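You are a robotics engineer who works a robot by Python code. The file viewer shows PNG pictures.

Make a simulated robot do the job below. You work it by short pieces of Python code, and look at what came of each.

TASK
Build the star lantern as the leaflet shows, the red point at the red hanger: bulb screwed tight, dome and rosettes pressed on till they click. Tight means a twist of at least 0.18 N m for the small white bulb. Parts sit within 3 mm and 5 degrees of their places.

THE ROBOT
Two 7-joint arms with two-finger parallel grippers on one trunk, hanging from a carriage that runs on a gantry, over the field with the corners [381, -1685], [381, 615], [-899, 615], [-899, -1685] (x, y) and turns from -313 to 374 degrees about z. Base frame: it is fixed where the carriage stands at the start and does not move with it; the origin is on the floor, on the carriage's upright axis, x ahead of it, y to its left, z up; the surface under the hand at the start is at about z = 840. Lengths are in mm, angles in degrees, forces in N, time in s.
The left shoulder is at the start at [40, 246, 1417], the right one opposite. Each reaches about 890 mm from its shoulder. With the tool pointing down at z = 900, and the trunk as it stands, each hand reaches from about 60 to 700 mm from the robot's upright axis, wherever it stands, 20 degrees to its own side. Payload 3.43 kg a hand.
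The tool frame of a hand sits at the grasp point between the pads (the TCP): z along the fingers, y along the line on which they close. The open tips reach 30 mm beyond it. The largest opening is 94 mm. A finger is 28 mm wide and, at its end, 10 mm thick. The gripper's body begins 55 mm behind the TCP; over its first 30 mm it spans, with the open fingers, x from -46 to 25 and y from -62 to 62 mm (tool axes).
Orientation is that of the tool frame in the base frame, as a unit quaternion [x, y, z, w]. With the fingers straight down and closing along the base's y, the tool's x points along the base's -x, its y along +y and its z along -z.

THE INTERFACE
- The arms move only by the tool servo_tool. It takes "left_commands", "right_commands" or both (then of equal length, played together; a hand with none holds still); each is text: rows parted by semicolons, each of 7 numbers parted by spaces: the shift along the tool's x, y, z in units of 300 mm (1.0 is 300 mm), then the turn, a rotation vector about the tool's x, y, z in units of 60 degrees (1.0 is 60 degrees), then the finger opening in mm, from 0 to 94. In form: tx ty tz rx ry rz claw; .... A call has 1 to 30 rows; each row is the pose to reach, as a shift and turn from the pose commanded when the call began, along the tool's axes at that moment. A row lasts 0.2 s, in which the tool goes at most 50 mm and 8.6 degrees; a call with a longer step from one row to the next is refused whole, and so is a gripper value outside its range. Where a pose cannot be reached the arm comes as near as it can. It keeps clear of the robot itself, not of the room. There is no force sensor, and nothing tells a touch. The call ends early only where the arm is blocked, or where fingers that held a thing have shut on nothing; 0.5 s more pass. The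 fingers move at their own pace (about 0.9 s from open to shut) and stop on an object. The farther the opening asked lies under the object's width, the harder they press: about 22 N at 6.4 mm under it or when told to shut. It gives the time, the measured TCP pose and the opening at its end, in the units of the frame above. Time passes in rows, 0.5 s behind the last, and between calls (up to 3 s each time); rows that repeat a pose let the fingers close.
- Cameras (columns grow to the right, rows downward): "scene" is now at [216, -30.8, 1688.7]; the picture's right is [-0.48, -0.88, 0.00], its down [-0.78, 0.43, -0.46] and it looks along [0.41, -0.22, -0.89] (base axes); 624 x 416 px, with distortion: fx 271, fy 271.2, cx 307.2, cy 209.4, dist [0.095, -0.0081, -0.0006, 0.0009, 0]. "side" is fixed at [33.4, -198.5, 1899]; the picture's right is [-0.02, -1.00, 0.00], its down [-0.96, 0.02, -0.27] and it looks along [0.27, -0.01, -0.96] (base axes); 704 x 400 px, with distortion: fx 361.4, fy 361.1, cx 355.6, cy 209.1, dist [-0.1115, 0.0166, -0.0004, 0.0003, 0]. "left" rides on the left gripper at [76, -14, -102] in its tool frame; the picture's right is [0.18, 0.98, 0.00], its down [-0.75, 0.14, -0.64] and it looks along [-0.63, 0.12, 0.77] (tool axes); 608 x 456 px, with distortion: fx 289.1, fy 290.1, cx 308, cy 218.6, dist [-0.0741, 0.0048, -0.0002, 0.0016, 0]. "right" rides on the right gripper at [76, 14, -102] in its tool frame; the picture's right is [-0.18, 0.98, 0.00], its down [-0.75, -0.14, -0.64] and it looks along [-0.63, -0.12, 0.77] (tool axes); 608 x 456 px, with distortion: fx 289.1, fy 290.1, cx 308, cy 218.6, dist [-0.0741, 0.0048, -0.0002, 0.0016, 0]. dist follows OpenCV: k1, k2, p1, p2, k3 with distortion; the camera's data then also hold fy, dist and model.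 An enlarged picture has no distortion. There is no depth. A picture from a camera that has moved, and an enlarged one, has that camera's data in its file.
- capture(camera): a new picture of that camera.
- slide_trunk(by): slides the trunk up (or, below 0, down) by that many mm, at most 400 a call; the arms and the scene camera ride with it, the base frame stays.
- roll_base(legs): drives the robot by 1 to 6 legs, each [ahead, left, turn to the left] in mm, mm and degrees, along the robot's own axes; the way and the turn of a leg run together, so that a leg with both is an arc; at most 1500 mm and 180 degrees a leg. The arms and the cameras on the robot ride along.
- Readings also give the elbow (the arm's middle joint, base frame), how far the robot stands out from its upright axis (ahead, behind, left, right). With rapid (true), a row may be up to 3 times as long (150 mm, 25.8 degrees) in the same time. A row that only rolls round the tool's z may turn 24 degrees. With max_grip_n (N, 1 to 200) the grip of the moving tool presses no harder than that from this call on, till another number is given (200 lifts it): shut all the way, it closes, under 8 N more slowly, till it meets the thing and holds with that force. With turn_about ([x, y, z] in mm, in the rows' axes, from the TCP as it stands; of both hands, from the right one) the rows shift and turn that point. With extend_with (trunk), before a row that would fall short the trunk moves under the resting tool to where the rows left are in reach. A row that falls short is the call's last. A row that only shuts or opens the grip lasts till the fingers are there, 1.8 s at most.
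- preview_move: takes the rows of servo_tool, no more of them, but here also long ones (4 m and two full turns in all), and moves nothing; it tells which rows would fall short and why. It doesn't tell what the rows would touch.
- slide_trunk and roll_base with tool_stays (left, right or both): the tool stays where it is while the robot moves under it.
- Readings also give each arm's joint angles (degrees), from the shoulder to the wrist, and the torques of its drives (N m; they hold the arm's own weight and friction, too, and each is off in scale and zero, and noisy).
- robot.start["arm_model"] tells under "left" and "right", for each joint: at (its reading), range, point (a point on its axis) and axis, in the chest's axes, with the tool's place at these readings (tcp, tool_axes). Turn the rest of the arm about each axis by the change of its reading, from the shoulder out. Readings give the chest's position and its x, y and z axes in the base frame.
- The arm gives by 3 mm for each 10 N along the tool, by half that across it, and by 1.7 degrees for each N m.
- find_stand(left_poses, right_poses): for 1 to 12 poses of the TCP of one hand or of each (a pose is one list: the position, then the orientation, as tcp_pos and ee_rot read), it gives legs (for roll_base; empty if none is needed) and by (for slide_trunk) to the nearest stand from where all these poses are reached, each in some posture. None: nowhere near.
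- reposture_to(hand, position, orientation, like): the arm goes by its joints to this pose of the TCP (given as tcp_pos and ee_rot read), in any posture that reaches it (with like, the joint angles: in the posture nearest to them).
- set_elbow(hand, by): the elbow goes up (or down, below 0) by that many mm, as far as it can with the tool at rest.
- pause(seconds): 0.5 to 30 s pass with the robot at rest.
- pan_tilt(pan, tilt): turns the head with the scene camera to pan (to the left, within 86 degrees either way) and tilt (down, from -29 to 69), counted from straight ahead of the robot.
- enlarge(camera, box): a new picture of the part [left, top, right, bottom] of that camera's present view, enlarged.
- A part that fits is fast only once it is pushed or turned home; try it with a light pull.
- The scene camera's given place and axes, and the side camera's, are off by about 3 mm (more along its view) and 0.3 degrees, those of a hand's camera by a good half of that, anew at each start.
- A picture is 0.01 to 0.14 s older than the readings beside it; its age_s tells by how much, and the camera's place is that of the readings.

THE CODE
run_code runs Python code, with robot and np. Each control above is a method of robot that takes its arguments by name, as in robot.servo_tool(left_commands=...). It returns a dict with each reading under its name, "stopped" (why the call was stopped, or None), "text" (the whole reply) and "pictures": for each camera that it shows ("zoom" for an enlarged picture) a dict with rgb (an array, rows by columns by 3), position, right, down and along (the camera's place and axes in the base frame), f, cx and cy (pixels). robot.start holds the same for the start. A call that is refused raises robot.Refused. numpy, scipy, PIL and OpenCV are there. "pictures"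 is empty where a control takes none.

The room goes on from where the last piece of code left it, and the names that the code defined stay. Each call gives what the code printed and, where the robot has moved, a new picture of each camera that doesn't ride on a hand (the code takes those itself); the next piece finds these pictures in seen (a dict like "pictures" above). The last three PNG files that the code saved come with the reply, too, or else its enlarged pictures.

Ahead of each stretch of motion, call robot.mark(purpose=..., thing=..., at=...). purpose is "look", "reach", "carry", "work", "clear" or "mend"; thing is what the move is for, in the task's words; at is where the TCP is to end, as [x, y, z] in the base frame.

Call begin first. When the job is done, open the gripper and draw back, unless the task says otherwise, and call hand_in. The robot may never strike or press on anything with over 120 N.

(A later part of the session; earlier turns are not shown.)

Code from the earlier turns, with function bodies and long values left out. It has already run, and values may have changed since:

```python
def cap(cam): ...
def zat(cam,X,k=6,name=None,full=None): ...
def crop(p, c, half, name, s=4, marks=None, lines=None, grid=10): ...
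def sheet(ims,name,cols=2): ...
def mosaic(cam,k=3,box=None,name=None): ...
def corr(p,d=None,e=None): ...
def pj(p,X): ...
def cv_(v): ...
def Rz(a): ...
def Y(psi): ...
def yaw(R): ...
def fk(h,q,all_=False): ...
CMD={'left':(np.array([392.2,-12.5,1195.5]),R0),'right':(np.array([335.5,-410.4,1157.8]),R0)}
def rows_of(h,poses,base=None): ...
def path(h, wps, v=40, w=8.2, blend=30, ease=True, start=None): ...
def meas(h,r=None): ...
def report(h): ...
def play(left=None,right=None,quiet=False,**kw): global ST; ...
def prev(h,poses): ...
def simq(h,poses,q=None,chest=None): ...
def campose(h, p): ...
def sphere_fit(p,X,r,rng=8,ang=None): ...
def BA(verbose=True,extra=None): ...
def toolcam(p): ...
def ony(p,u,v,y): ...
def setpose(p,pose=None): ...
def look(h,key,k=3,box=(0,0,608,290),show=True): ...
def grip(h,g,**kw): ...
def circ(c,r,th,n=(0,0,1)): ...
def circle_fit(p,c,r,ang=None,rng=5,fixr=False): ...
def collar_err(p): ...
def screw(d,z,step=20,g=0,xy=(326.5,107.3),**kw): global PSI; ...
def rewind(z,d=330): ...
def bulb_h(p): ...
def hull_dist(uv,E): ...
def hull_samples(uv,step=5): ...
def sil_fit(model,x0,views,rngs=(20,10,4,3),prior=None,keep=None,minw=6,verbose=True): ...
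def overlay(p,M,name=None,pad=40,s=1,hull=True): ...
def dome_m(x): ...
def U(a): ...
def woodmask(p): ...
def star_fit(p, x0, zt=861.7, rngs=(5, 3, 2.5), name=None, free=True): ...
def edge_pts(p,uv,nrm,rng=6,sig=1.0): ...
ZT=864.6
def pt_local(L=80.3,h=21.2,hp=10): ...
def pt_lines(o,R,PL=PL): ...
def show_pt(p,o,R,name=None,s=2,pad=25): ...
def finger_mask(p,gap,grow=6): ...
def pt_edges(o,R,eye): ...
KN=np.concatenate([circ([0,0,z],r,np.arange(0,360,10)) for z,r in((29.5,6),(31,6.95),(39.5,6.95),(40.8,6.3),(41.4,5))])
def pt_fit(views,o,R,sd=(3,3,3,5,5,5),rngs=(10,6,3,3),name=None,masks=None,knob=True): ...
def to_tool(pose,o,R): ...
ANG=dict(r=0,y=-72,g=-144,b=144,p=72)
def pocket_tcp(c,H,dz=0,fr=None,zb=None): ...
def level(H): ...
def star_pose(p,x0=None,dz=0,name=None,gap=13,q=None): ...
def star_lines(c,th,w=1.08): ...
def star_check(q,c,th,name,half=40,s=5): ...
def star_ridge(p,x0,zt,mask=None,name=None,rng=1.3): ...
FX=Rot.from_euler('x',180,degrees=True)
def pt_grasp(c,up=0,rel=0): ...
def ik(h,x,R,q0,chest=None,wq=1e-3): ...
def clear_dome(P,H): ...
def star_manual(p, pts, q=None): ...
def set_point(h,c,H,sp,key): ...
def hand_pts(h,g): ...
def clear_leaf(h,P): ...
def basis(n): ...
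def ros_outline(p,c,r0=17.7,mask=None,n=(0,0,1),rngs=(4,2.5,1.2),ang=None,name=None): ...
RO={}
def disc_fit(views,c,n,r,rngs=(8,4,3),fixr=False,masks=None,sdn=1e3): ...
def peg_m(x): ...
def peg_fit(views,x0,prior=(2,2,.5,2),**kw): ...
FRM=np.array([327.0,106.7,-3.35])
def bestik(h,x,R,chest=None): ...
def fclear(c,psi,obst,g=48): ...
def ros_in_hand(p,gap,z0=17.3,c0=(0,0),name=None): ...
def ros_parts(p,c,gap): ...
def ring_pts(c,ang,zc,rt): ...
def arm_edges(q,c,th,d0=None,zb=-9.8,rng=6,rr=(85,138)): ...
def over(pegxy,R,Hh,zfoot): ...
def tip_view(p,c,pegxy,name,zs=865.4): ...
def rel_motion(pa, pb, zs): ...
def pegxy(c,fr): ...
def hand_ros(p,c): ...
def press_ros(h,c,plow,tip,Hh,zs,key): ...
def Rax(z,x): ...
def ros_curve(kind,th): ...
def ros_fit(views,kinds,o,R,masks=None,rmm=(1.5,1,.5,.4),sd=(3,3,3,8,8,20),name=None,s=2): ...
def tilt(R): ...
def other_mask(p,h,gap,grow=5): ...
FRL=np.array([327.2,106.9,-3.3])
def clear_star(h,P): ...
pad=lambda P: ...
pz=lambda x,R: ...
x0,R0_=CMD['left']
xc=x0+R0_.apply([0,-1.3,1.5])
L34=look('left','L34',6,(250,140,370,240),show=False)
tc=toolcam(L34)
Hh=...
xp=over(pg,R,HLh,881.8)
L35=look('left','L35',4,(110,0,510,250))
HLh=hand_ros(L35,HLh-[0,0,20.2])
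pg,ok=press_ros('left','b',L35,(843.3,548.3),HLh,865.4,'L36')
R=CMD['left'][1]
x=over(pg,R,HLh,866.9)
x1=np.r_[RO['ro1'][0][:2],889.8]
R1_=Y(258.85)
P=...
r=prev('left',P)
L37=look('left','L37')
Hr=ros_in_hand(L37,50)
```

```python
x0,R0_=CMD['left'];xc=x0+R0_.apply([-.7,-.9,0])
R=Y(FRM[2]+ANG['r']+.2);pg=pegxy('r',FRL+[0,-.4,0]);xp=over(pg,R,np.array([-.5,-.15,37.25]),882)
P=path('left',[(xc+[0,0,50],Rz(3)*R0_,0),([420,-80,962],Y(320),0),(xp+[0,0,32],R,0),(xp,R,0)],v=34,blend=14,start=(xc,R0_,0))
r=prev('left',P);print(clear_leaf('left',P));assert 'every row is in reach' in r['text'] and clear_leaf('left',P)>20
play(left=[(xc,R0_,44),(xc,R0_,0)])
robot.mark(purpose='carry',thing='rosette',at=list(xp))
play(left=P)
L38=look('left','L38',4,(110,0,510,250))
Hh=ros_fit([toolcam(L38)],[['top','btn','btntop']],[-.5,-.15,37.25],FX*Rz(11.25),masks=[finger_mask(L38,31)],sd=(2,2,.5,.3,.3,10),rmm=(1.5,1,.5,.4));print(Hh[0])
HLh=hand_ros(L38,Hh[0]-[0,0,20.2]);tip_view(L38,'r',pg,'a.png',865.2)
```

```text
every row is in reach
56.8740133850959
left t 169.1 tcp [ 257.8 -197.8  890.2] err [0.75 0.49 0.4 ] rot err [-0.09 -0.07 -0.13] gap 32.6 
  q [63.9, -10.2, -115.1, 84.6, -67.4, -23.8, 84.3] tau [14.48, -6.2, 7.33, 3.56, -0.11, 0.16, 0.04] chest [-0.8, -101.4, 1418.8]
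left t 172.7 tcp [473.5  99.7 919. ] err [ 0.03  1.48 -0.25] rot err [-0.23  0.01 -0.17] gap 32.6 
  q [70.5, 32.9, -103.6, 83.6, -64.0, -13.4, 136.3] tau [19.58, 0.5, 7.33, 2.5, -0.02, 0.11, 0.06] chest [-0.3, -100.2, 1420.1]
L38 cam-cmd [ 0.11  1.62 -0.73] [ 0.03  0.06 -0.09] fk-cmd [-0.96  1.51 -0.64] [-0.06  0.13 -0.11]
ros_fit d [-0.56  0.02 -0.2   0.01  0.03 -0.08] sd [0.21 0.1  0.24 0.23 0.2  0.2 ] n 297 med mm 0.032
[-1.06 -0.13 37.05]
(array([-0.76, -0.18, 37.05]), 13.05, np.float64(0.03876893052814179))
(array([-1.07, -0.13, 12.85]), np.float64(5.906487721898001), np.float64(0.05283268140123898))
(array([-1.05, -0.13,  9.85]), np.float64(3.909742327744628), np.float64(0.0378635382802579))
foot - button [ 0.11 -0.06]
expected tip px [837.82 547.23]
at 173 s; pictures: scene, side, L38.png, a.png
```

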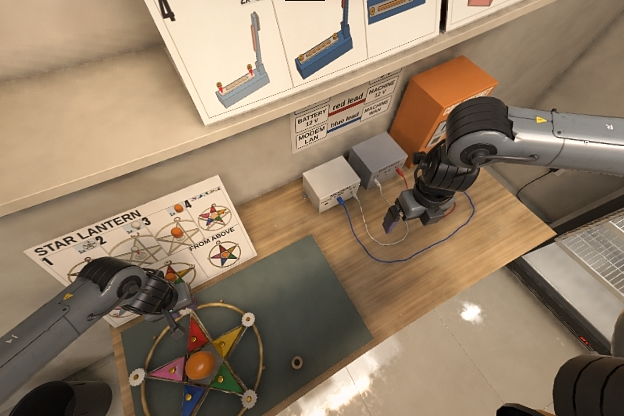

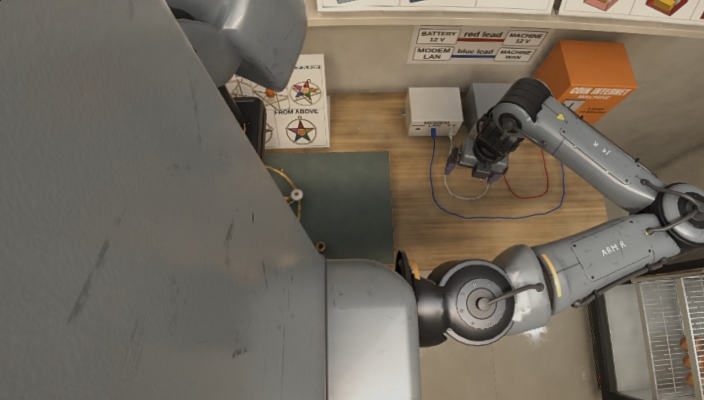

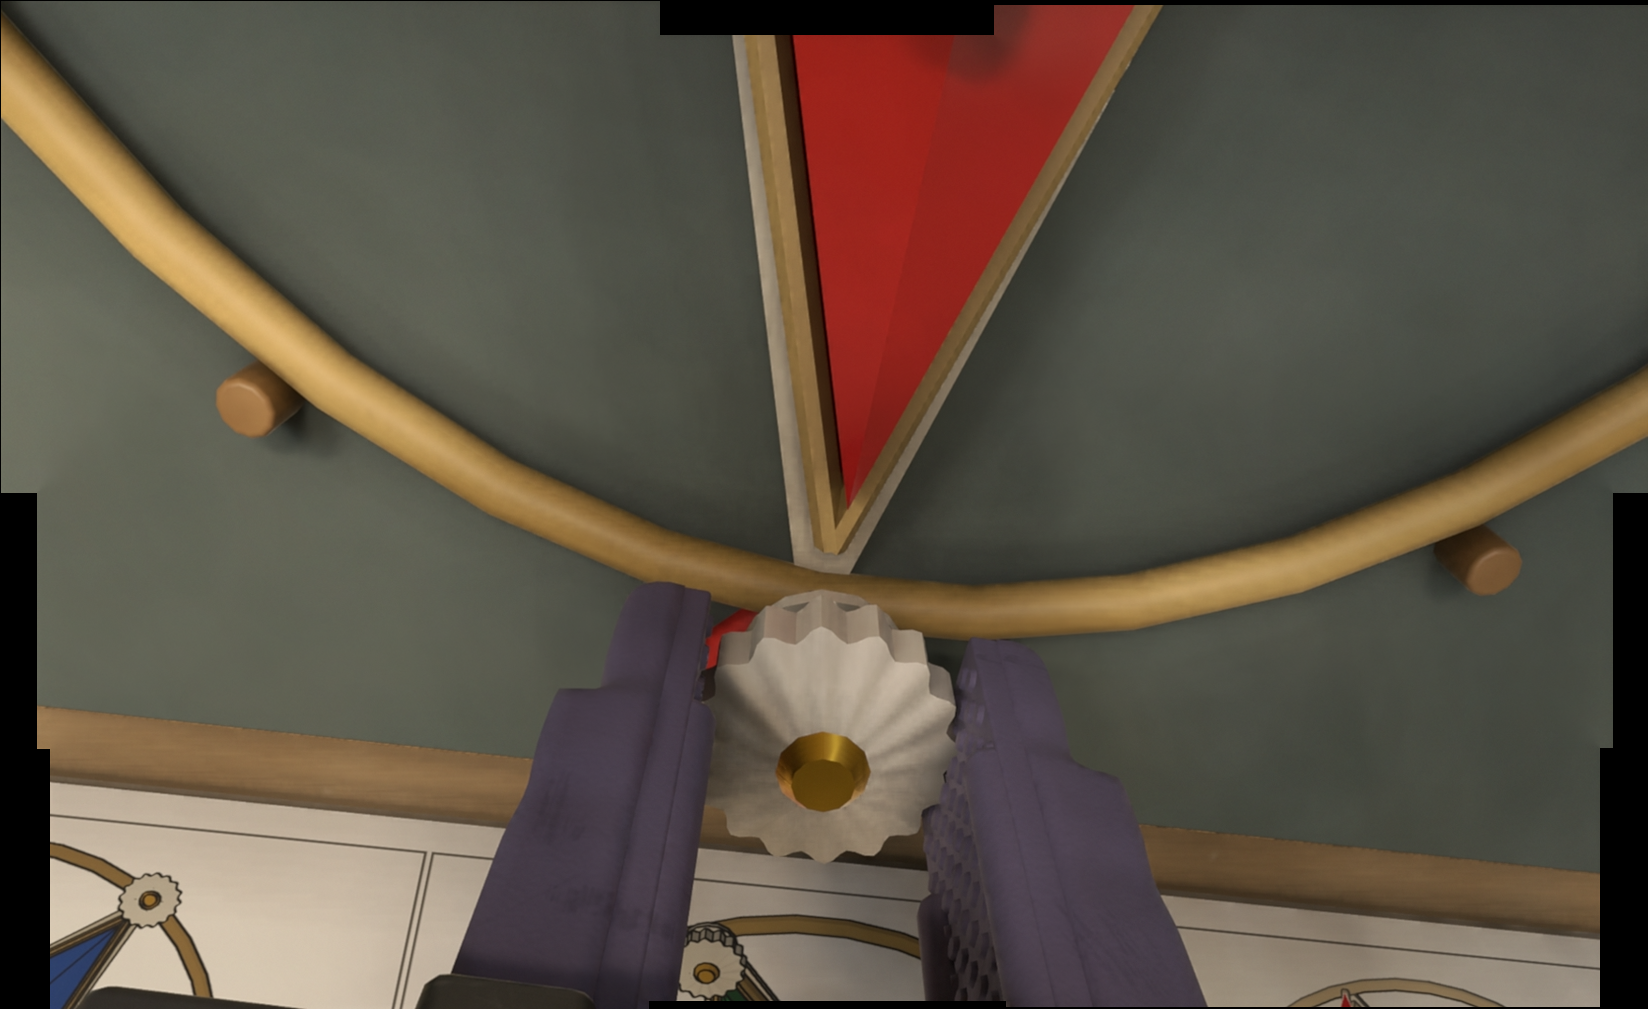

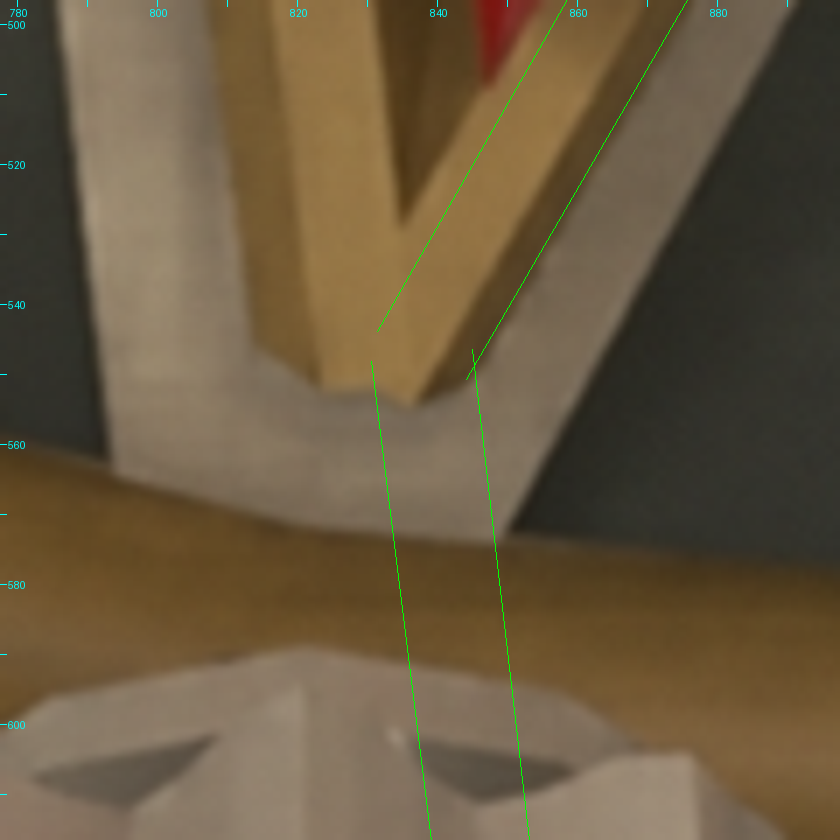

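```python
pg,ok=press_ros('left','r',L38,(830,552),HLh,865.2,'L39');print(ok)
```

```text
peg [474.84  96.98] shift [ 0.37 -1.02]
left t 174.4 tcp [473.4  98.1 903.1] err [-0.44  0.91  5.85] rot err [-0.11  0.23 -0.17] gap 32.8 
  q [68.9, 31.6, -103.8, 80.9, -62.6, -13.5, 134.8] tau [15.34, -0.12, 4.15, -1.15, 1.12, -0.54, 0.07] chest [-0.2, -99.8, 1420.3]
L39a cam-cmd [-0.5   2.51  5.97] [-0.07  0.2  -0.12] fk-cmd [-0.95  0.78  5.98] [-0.09  0.32 -0.22]
went down by (array([15.21, -0.6 , -0.66]), 7646)
left t 175.2 tcp [472.1  98.8 906.1] err [-1.74  1.61 -1.35] rot err [-0.12 -0.11  0.06] gap 32.6 
  q [69.1, 32.1, -103.5, 81.7, -62.8, -14.0, 135.1] tau [20.95, 0.61, 7.87, 1.9, 0.0, 0.19, 0.15] chest [-0.3, -100.2, 1419.9]
L39b cam-cmd [-1.31  1.06 -1.33] [-0.09 -0.03 -0.07] fk-cmd [-0.27  1.43 -0.99] [-0.04 -0.12 -0.1 ]
slip in the pull (array([-0.01, -0.06,  0.08]), 7646)
True
at 175 s; pictures: scene, side, L39a.png, L39b.png
```

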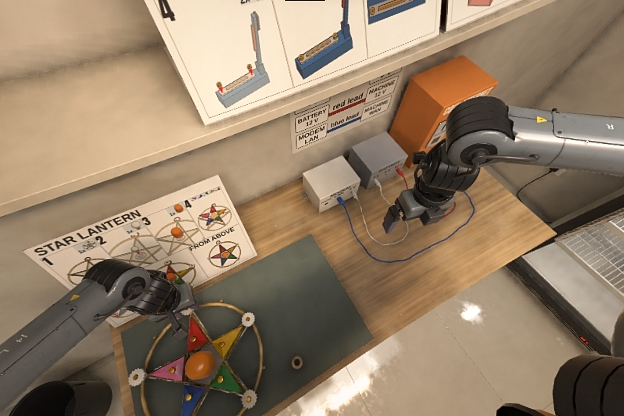

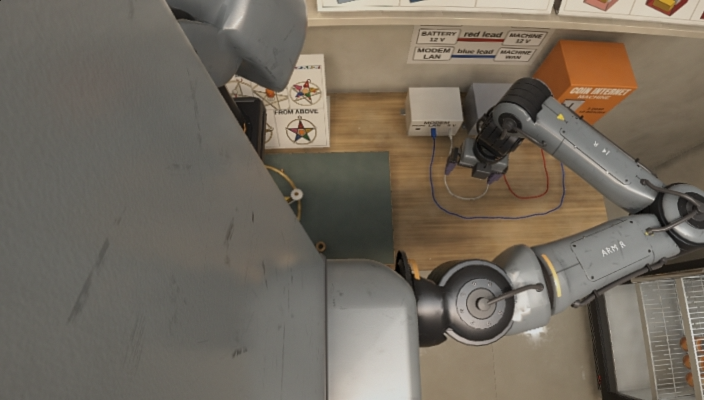

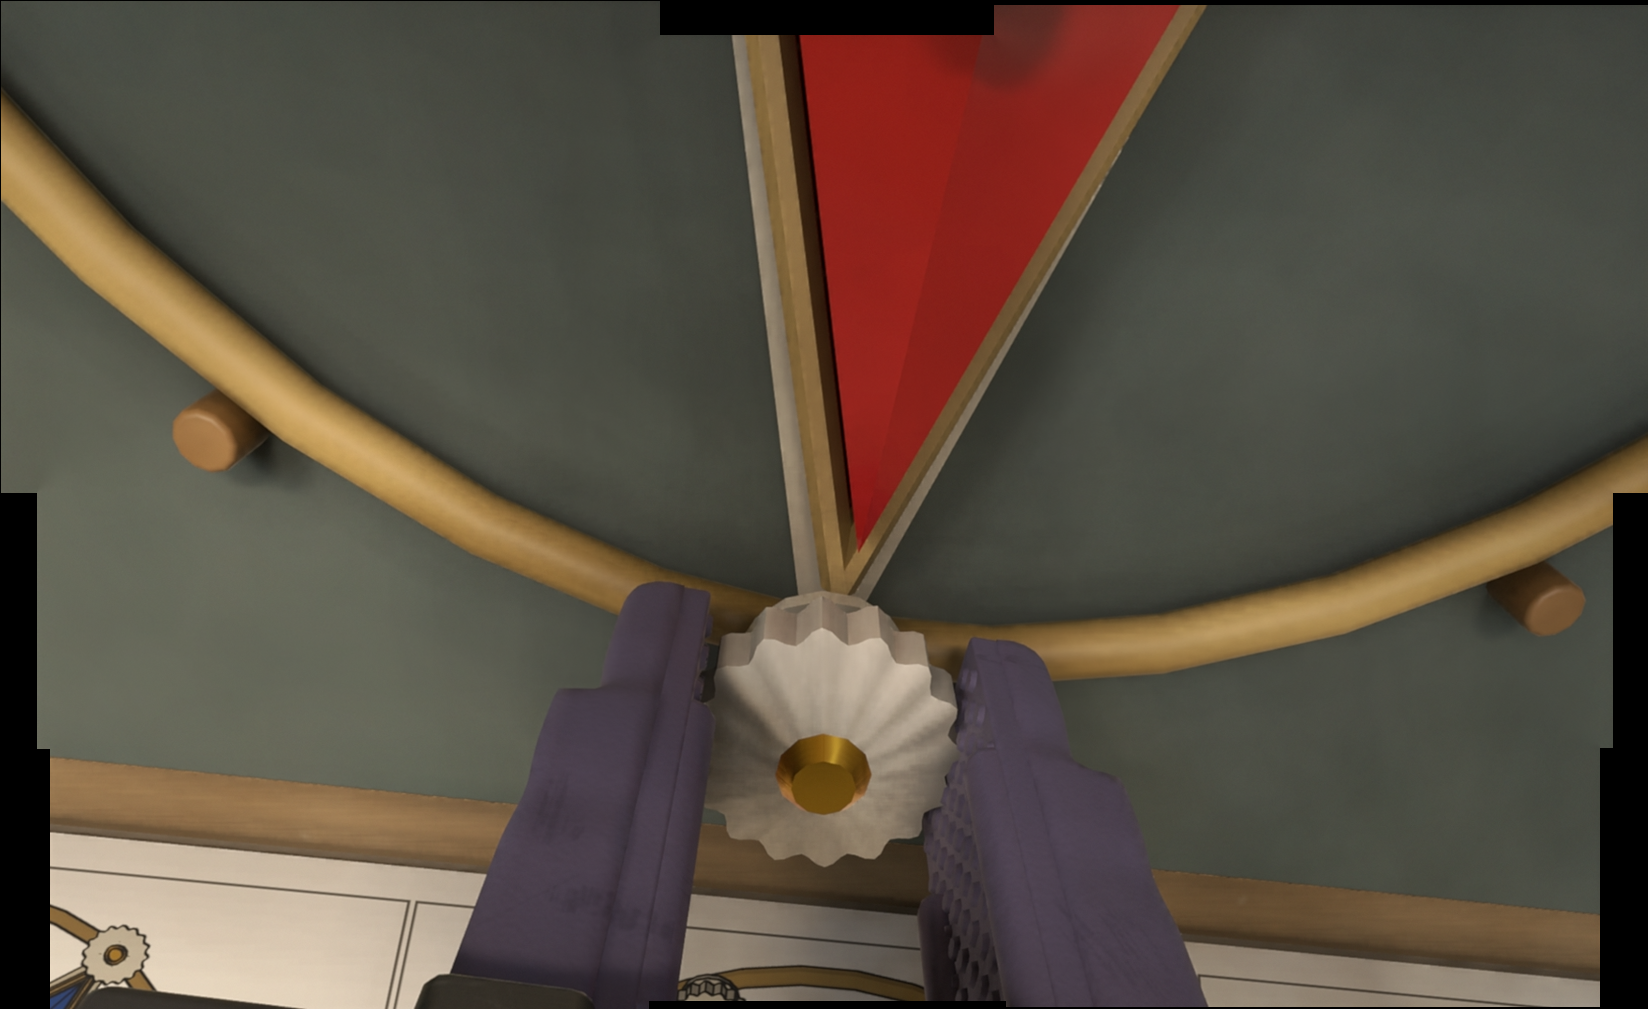

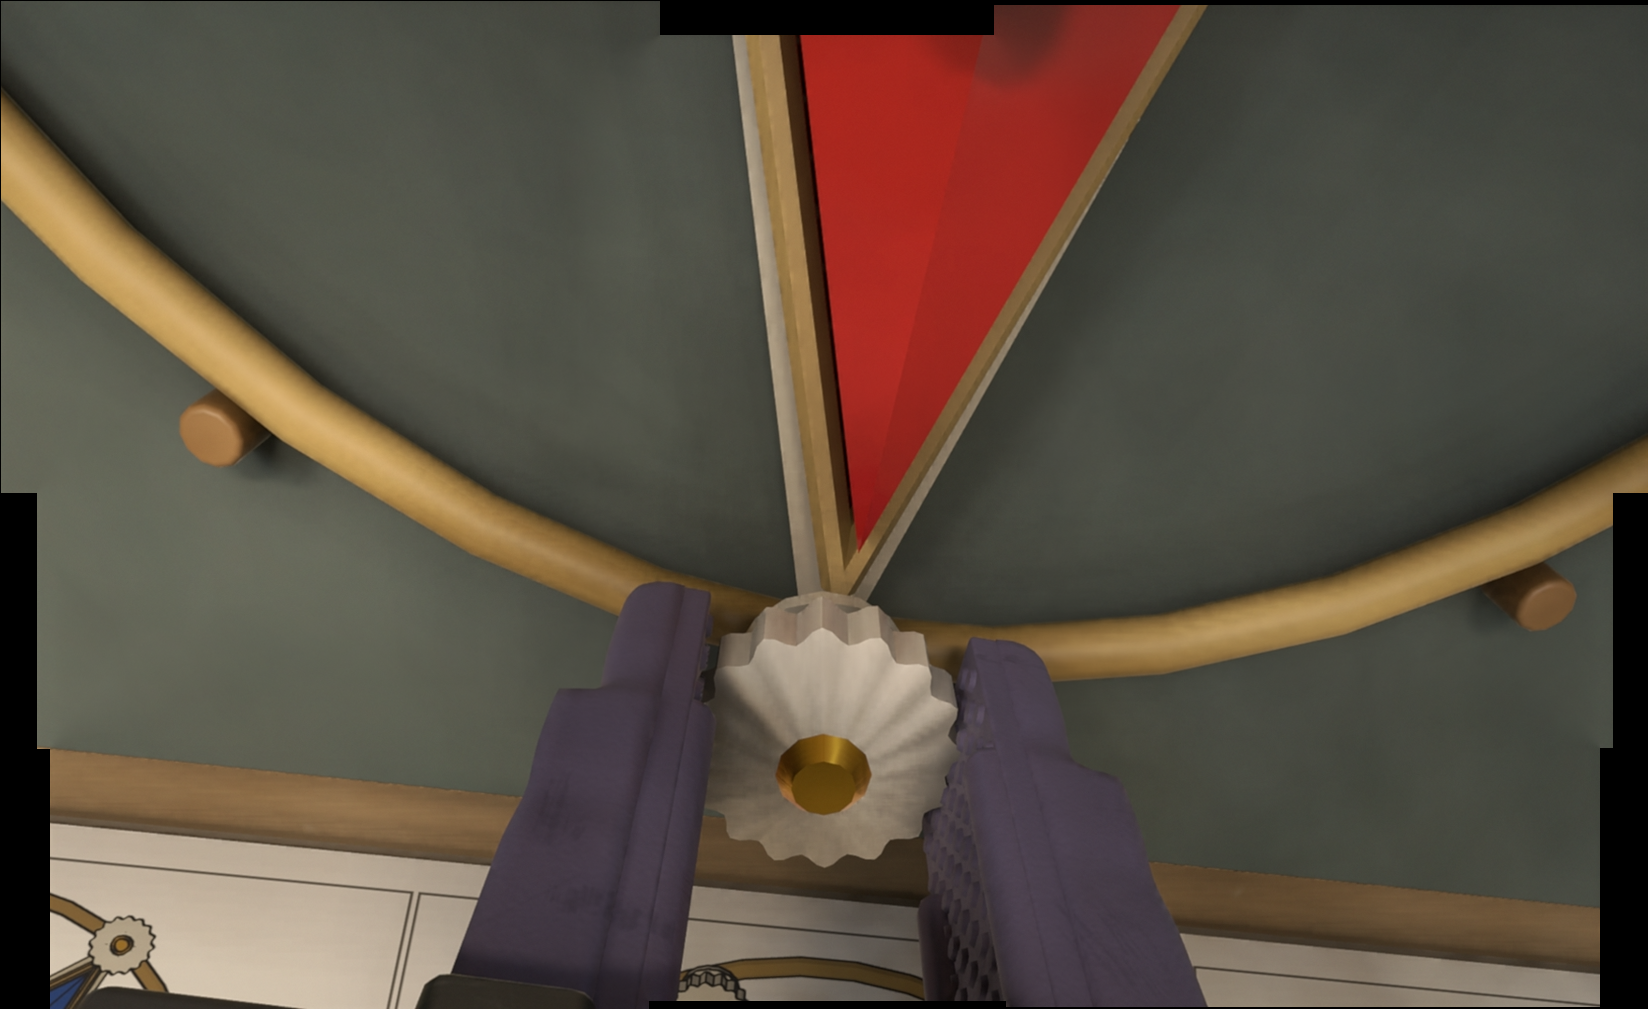

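```python
R=CMD['left'][1]; x=over(pg,R,HLh,866.8)
print(CMD['left'][0], x)
```

```text
[473.84  97.19 907.45] [473.84  97.19 903.85]
at 175 s; pictures: none, as the robot has not moved
```

```python
P=path('left',[(x+[0,0,75],R,56),([270,107,1100],R,94)],v=36,blend=20,start=(x,R,50))
for p in P: print(p[0],p[2])
prev('left',P); print(clear_leaf('left',P))
```

```text
[473.84  97.19 924.67] 51.665731440667145
[473.83  97.19 959.37] 54.441950508445714
[460.51  97.83 986.48] 58.438139319250006
[ 430.95   99.26 1004.34] 63.99468005061719
[ 401.15  100.69 1022.05] 69.55122078198438
[ 371.34  102.12 1039.77] 75.10776151335156
[ 341.53  103.56 1057.48] 80.66430224471875
[ 311.73  104.99 1075.2 ] 86.22084297608595
[ 281.92  106.43 1092.91] 91.77738370745313
[ 270.  107. 1100.] 94.0
left hand would fall short: row 9, 10 (row 9: joint 5, 7 at its end (1 is at the shoulder); short by 21.0 mm and 0.0 degrees; the last pose is in reach with the trunk moved by -350.0 mm; with extend_with the robot looks for a place from which the rows are in reach)
58.481025618452385
at 175 s; pictures: scene, side
```

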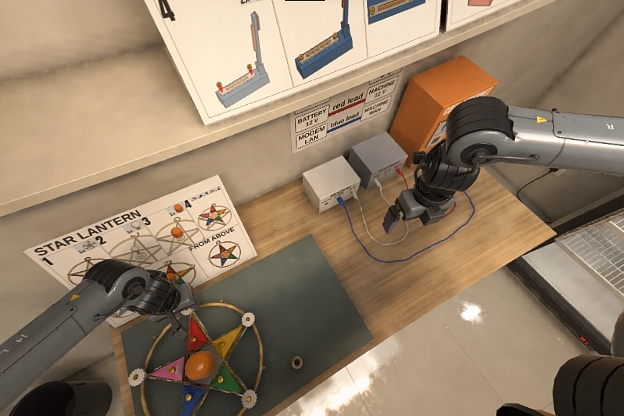

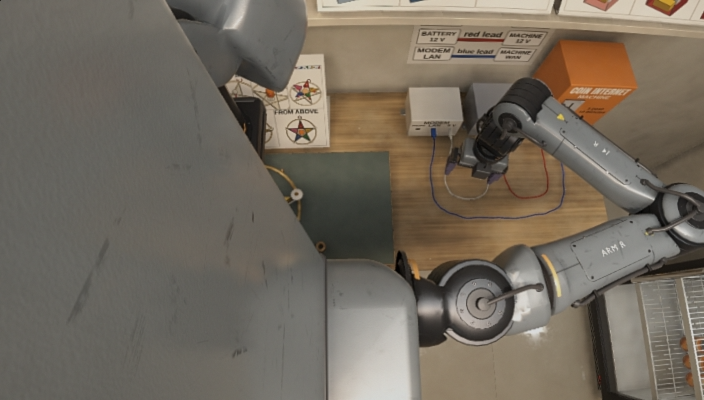

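```python
print(R.as_matrix())
for e,RR in (([330,104,1070],R),([330,107,1090],R),([310,150,1090],R),([290,107,1090],Y(340)),([290,107,1090],Y(15))):
    P=path('left',[(x+[0,0,75],R,56),(e,RR,94)],v=36,blend=20,start=(x,R,50))
    print(e); prev('left',P); print(clear_leaf('left',P))
    c=np.array(e)+RR.apply([76,-14,-102]); a=RR.apply([-.63,.12,.77]); print('cam',c,'centre',c+a*(860-c[2])/a[2])
```

```text
[[-1.    0.05  0.  ]
 [ 0.05  1.    0.  ]
 [ 0.    0.   -1.  ]]
[330, 104, 1070]
every row is in reach
58.5926249355058
cam [ 253.35   94.2  1172.  ] centre [510.9  128.72 860.  ]
[330, 107, 1090]
every row is in reach
57.67819768232528
cam [ 253.35   97.2  1192.  ] centre [527.41 133.93 860.  ]
[310, 150, 1090]
every row is in reach
58.57002997488693
cam [ 233.35  140.2  1192.  ] centre [507.41 176.93 860.  ]
[290, 107, 1090]
every row is in reach
57.70859968590913
cam [ 213.8   119.84 1192.  ] centre [486.75  75.55 860.  ]
[290, 107, 1090]
left hand would fall short: row 8, 9, 10 (row 8: joint 5, 7 at its end (1 is at the shoulder); short by 32.0 mm and 3.0 degrees; another posture of the arm reaches the last pose; with extend_with the robot looks for a place from which the rows are in reach)
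57.70859968590913
cam [ 220.21   73.81 1192.  ] centre [469.2  194.09 860.  ]
at 175 s; pictures: scene, side
```

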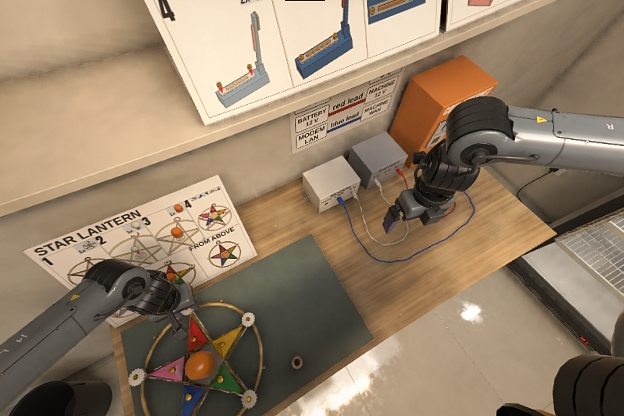

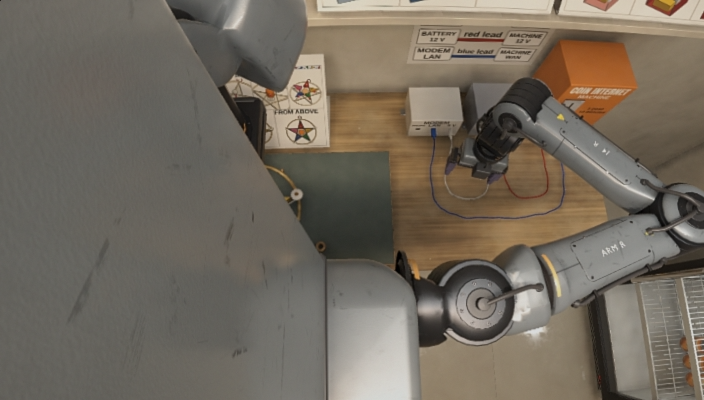

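```python
for e,RR in (([260,135,1100],Y(337)),([275,120,1095],Y(338)),([290,107,1090],Y(340))):
    P=path('left',[(x+[0,0,75],R,56),(e,RR,94)],v=36,blend=20,start=(x,R,50))
    r=prev('left',P)
    if r['text'].startswith('every row'): break
print(e,clear_leaf('left',P))
robot.mark(purpose='clear',thing='rosette',at=e)
play(left=[(x,R,0),(x,R,50)])
play(left=P)
Lf=look('left','Lf',k=3,box=(0,0,608,456))
S=mosaic('scene',4,[100,270,300,416],'a.png')
```

```text
left hand would fall short: row 10 (row 10: joint 4, 5 at its end (1 is at the shoulder); short by 14.0 mm and 1.0 degrees; the last pose is in reach with the trunk moved by -300.0 mm; with extend_with the robot looks for a place from which the rows are in reach)
every row is in reach
[275, 120, 1095] 58.27565715540264
left t 176.1 tcp [472.5  97.5 902.4] err [-1.34  0.31 -1.45] rot err [-0.12 -0.11  0.06] gap 49.6 
  q [68.8, 31.9, -103.6, 81.3, -62.5, -14.0, 134.8] tau [19.95, 0.81, 6.98, 2.61, -0.04, 0.18, 0.06] chest [-0.3, -100.2, 1420.1]
left t 178.6 tcp [ 275.7  120.4 1095.5] err [0.7 0.4 0.5] rot err [ 0.13  0.09 -0.15] gap 91.4 
  q [100.5, 50.9, -117.7, 143.5, -72.8, -11.4, 157.3] tau [12.55, -2.21, 5.29, 1.82, -0.15, 0.26, 0.23] chest [1.7, -101.1, 1420.8]
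Lf cam-cmd [ 0.78  1.23 -0.64] [ 0.04  0.02 -0.02] fk-cmd [ 2.43  0.15 -0.5 ] [0.   0.03 0.04]
at 179 s; pictures: scene, side, Lf.png, a.png
```

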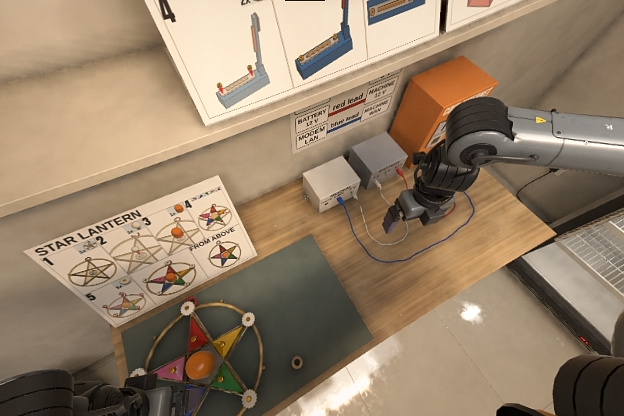

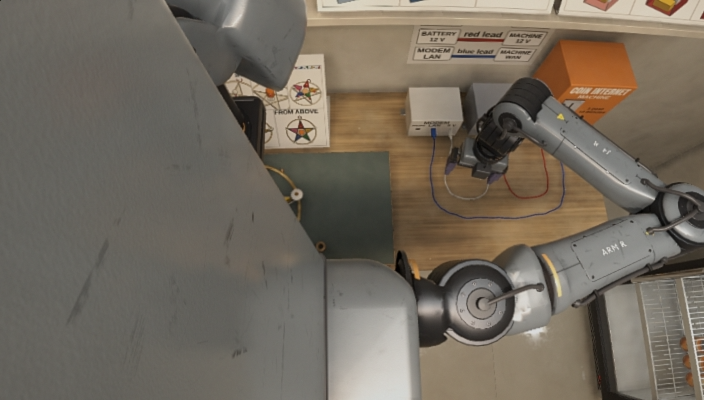

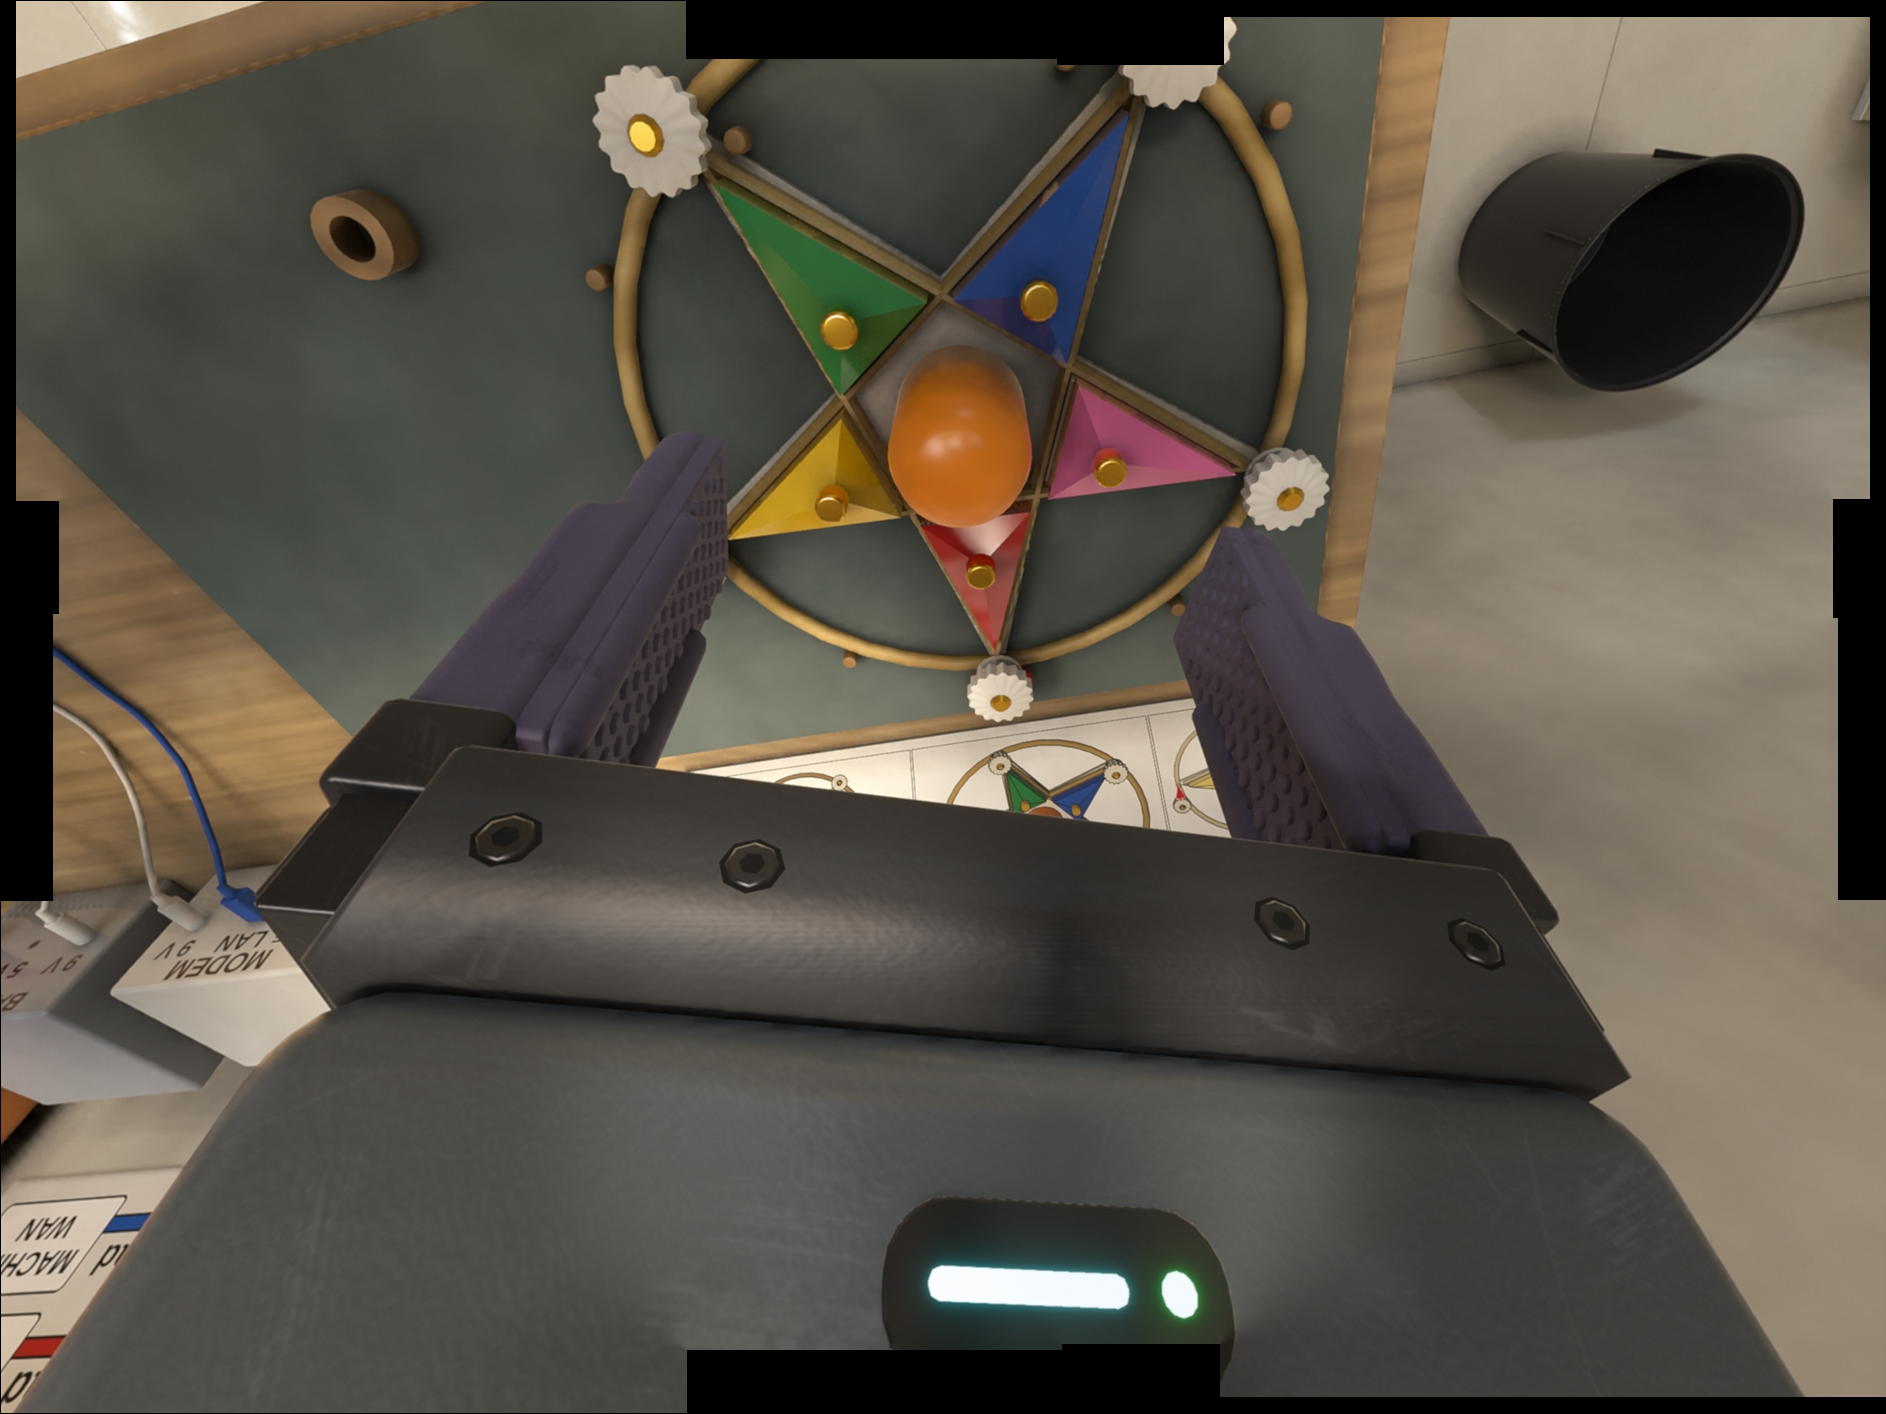

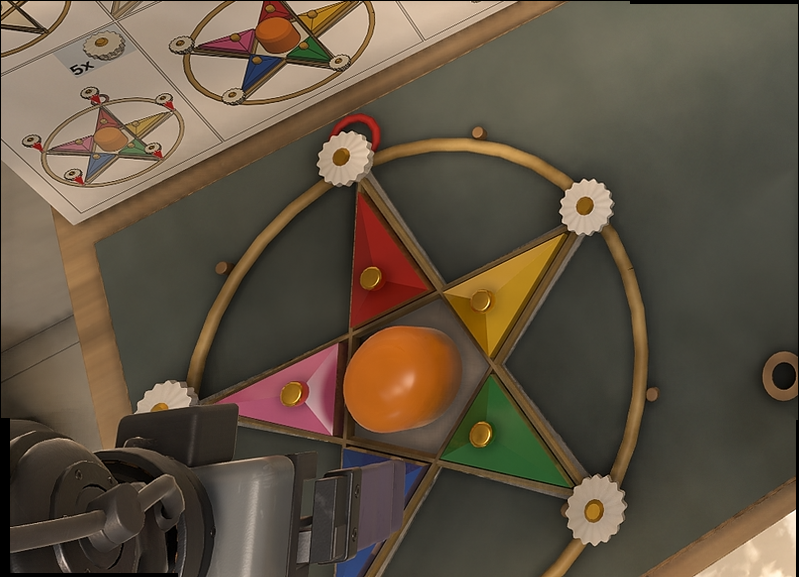

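```python
Z=look('left','Lf6',k=6,box=(180,0,440,240))
```

```text
Lf6 cam-cmd [ 0.78  1.23 -0.64] [ 0.04  0.02 -0.02] fk-cmd [ 2.43  0.15 -0.5 ] [0.   0.03 0.04]
at 179 s; pictures: Lf6.png
```

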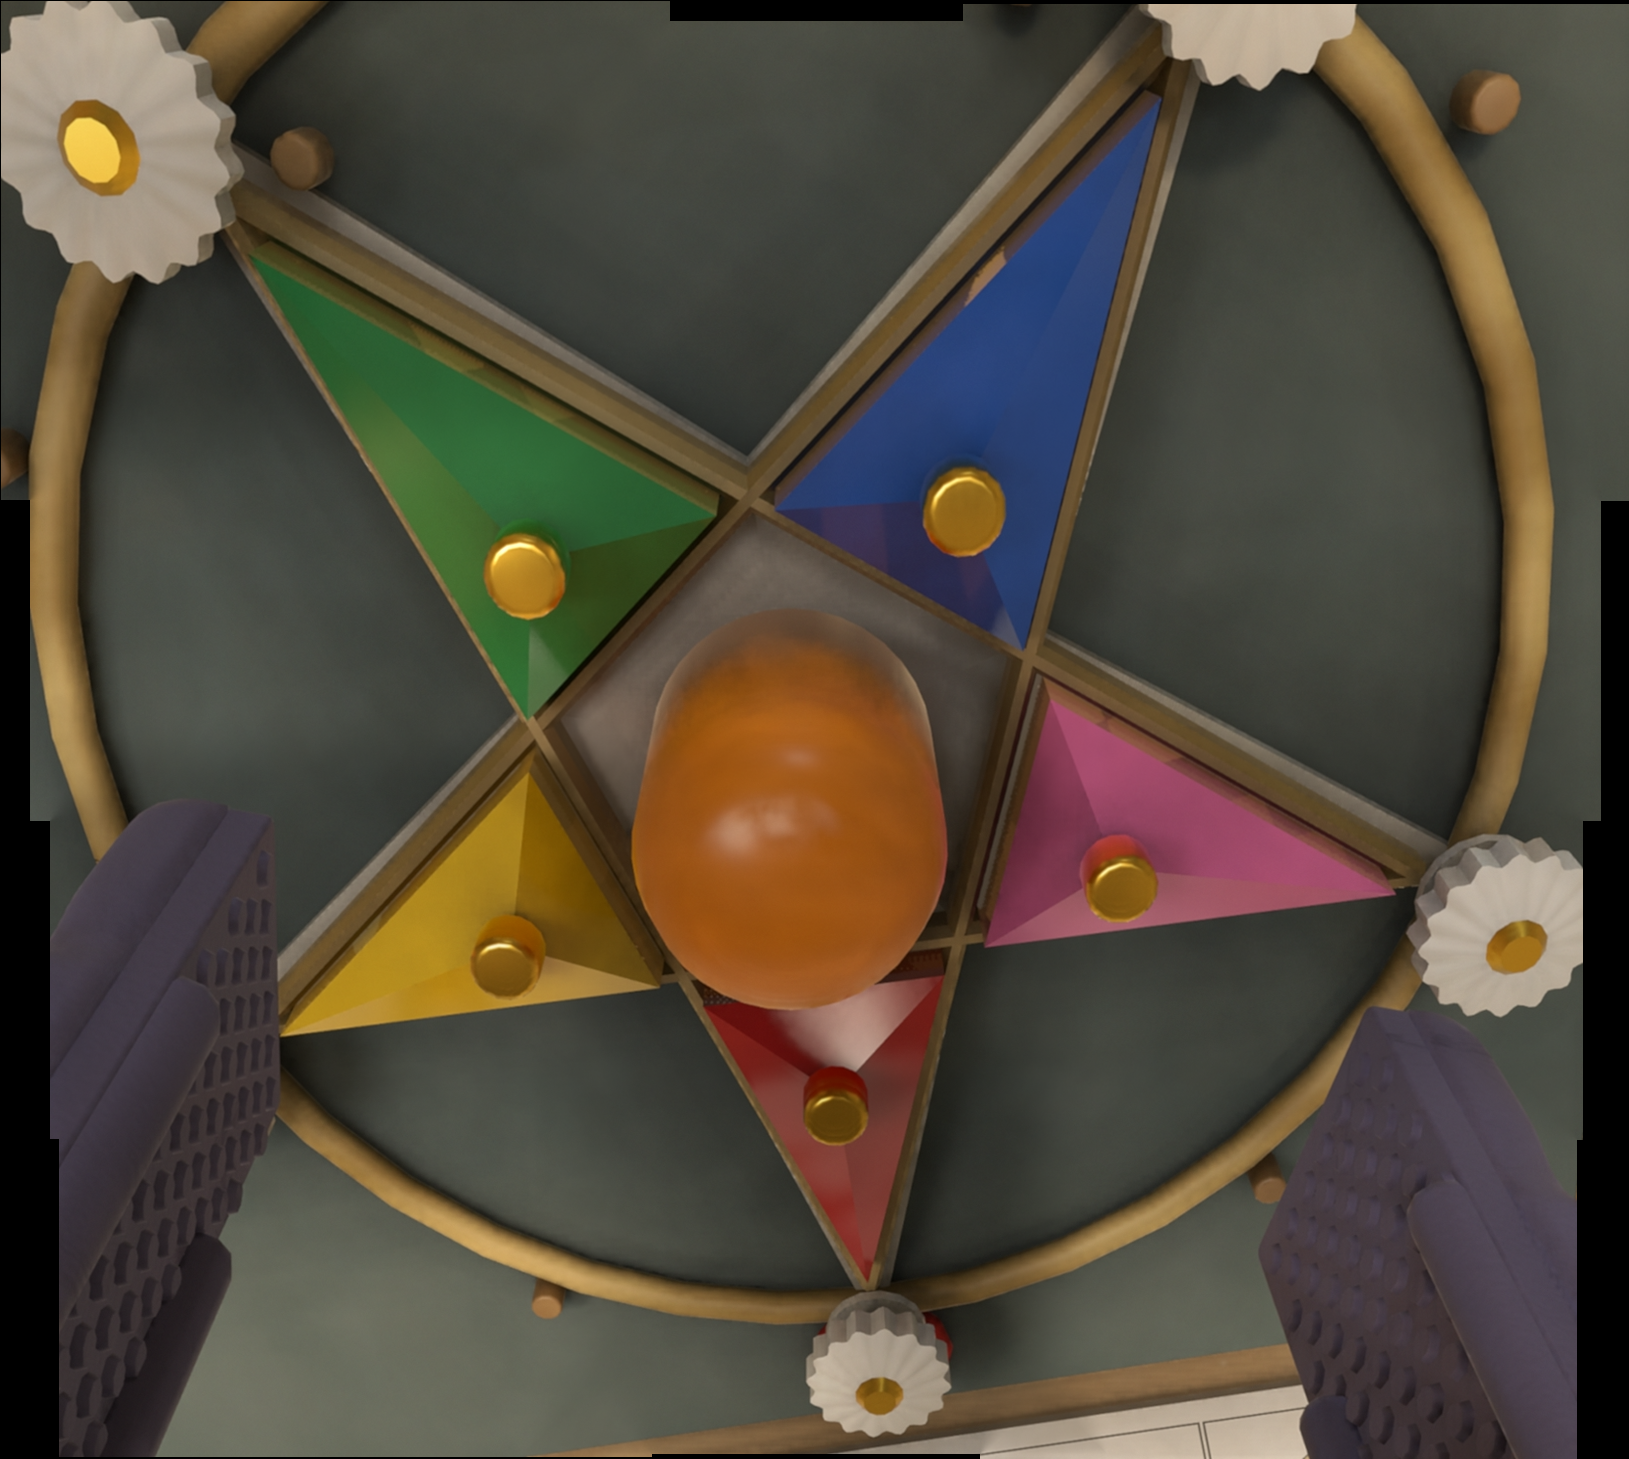

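```python
q=corr(Z)
def onz(uv,z):
    d=np.array(q['along'])+np.array(q['right'])*(uv[0]-q['cx'])/q['f']+np.array(q['down'])*(uv[1]-q['cy'])/q['f'];o=np.array(q['position']);return o+d*(z-o[2])/d[2]
print(star_pose(Z,gap=91),ZT,KN[:,2].max())
kn=dict(red=(836,1118),yellow=(506,967),green=(524,577),blue=(965,515),pink=(1123,889))
tp=dict(red=(870,1288),yellow=(280,1036),green=(249,256),blue=(1161,99),pink=(1397,894))
for nm,D,z in(('knob',kn,ZT+34),('tip',tp,ZT+3)):
    W=np.array([onz(v,z)[:2] for v in D.values()]);c=W.mean(0);d=W-c
    print(nm,c,np.hypot(*d.T),(np.degrees(np.arctan2(d[:,1],d[:,0]))+72*np.arange(5)+180)%360-180)
```

```text
(array([325.58, 106.26, 868.39]), -2.59, [4, 27, 8, 7, 4], 0.145) 864.6 41.4
knob [325.69 105.93] [62.99 62.67 63.84 62.27 64.15] [-3.21 -3.67 -2.77 -3.28 -3.2 ]
tip [330.36 104.94] [129.36 128.11 129.01 127.82 129.36] [-3.09 -3.65 -3.07 -3.06 -3.12]
at 179 s; pictures: none, as the robot has not moved
```

Request:
hand_in()

```text
Handed in.
```

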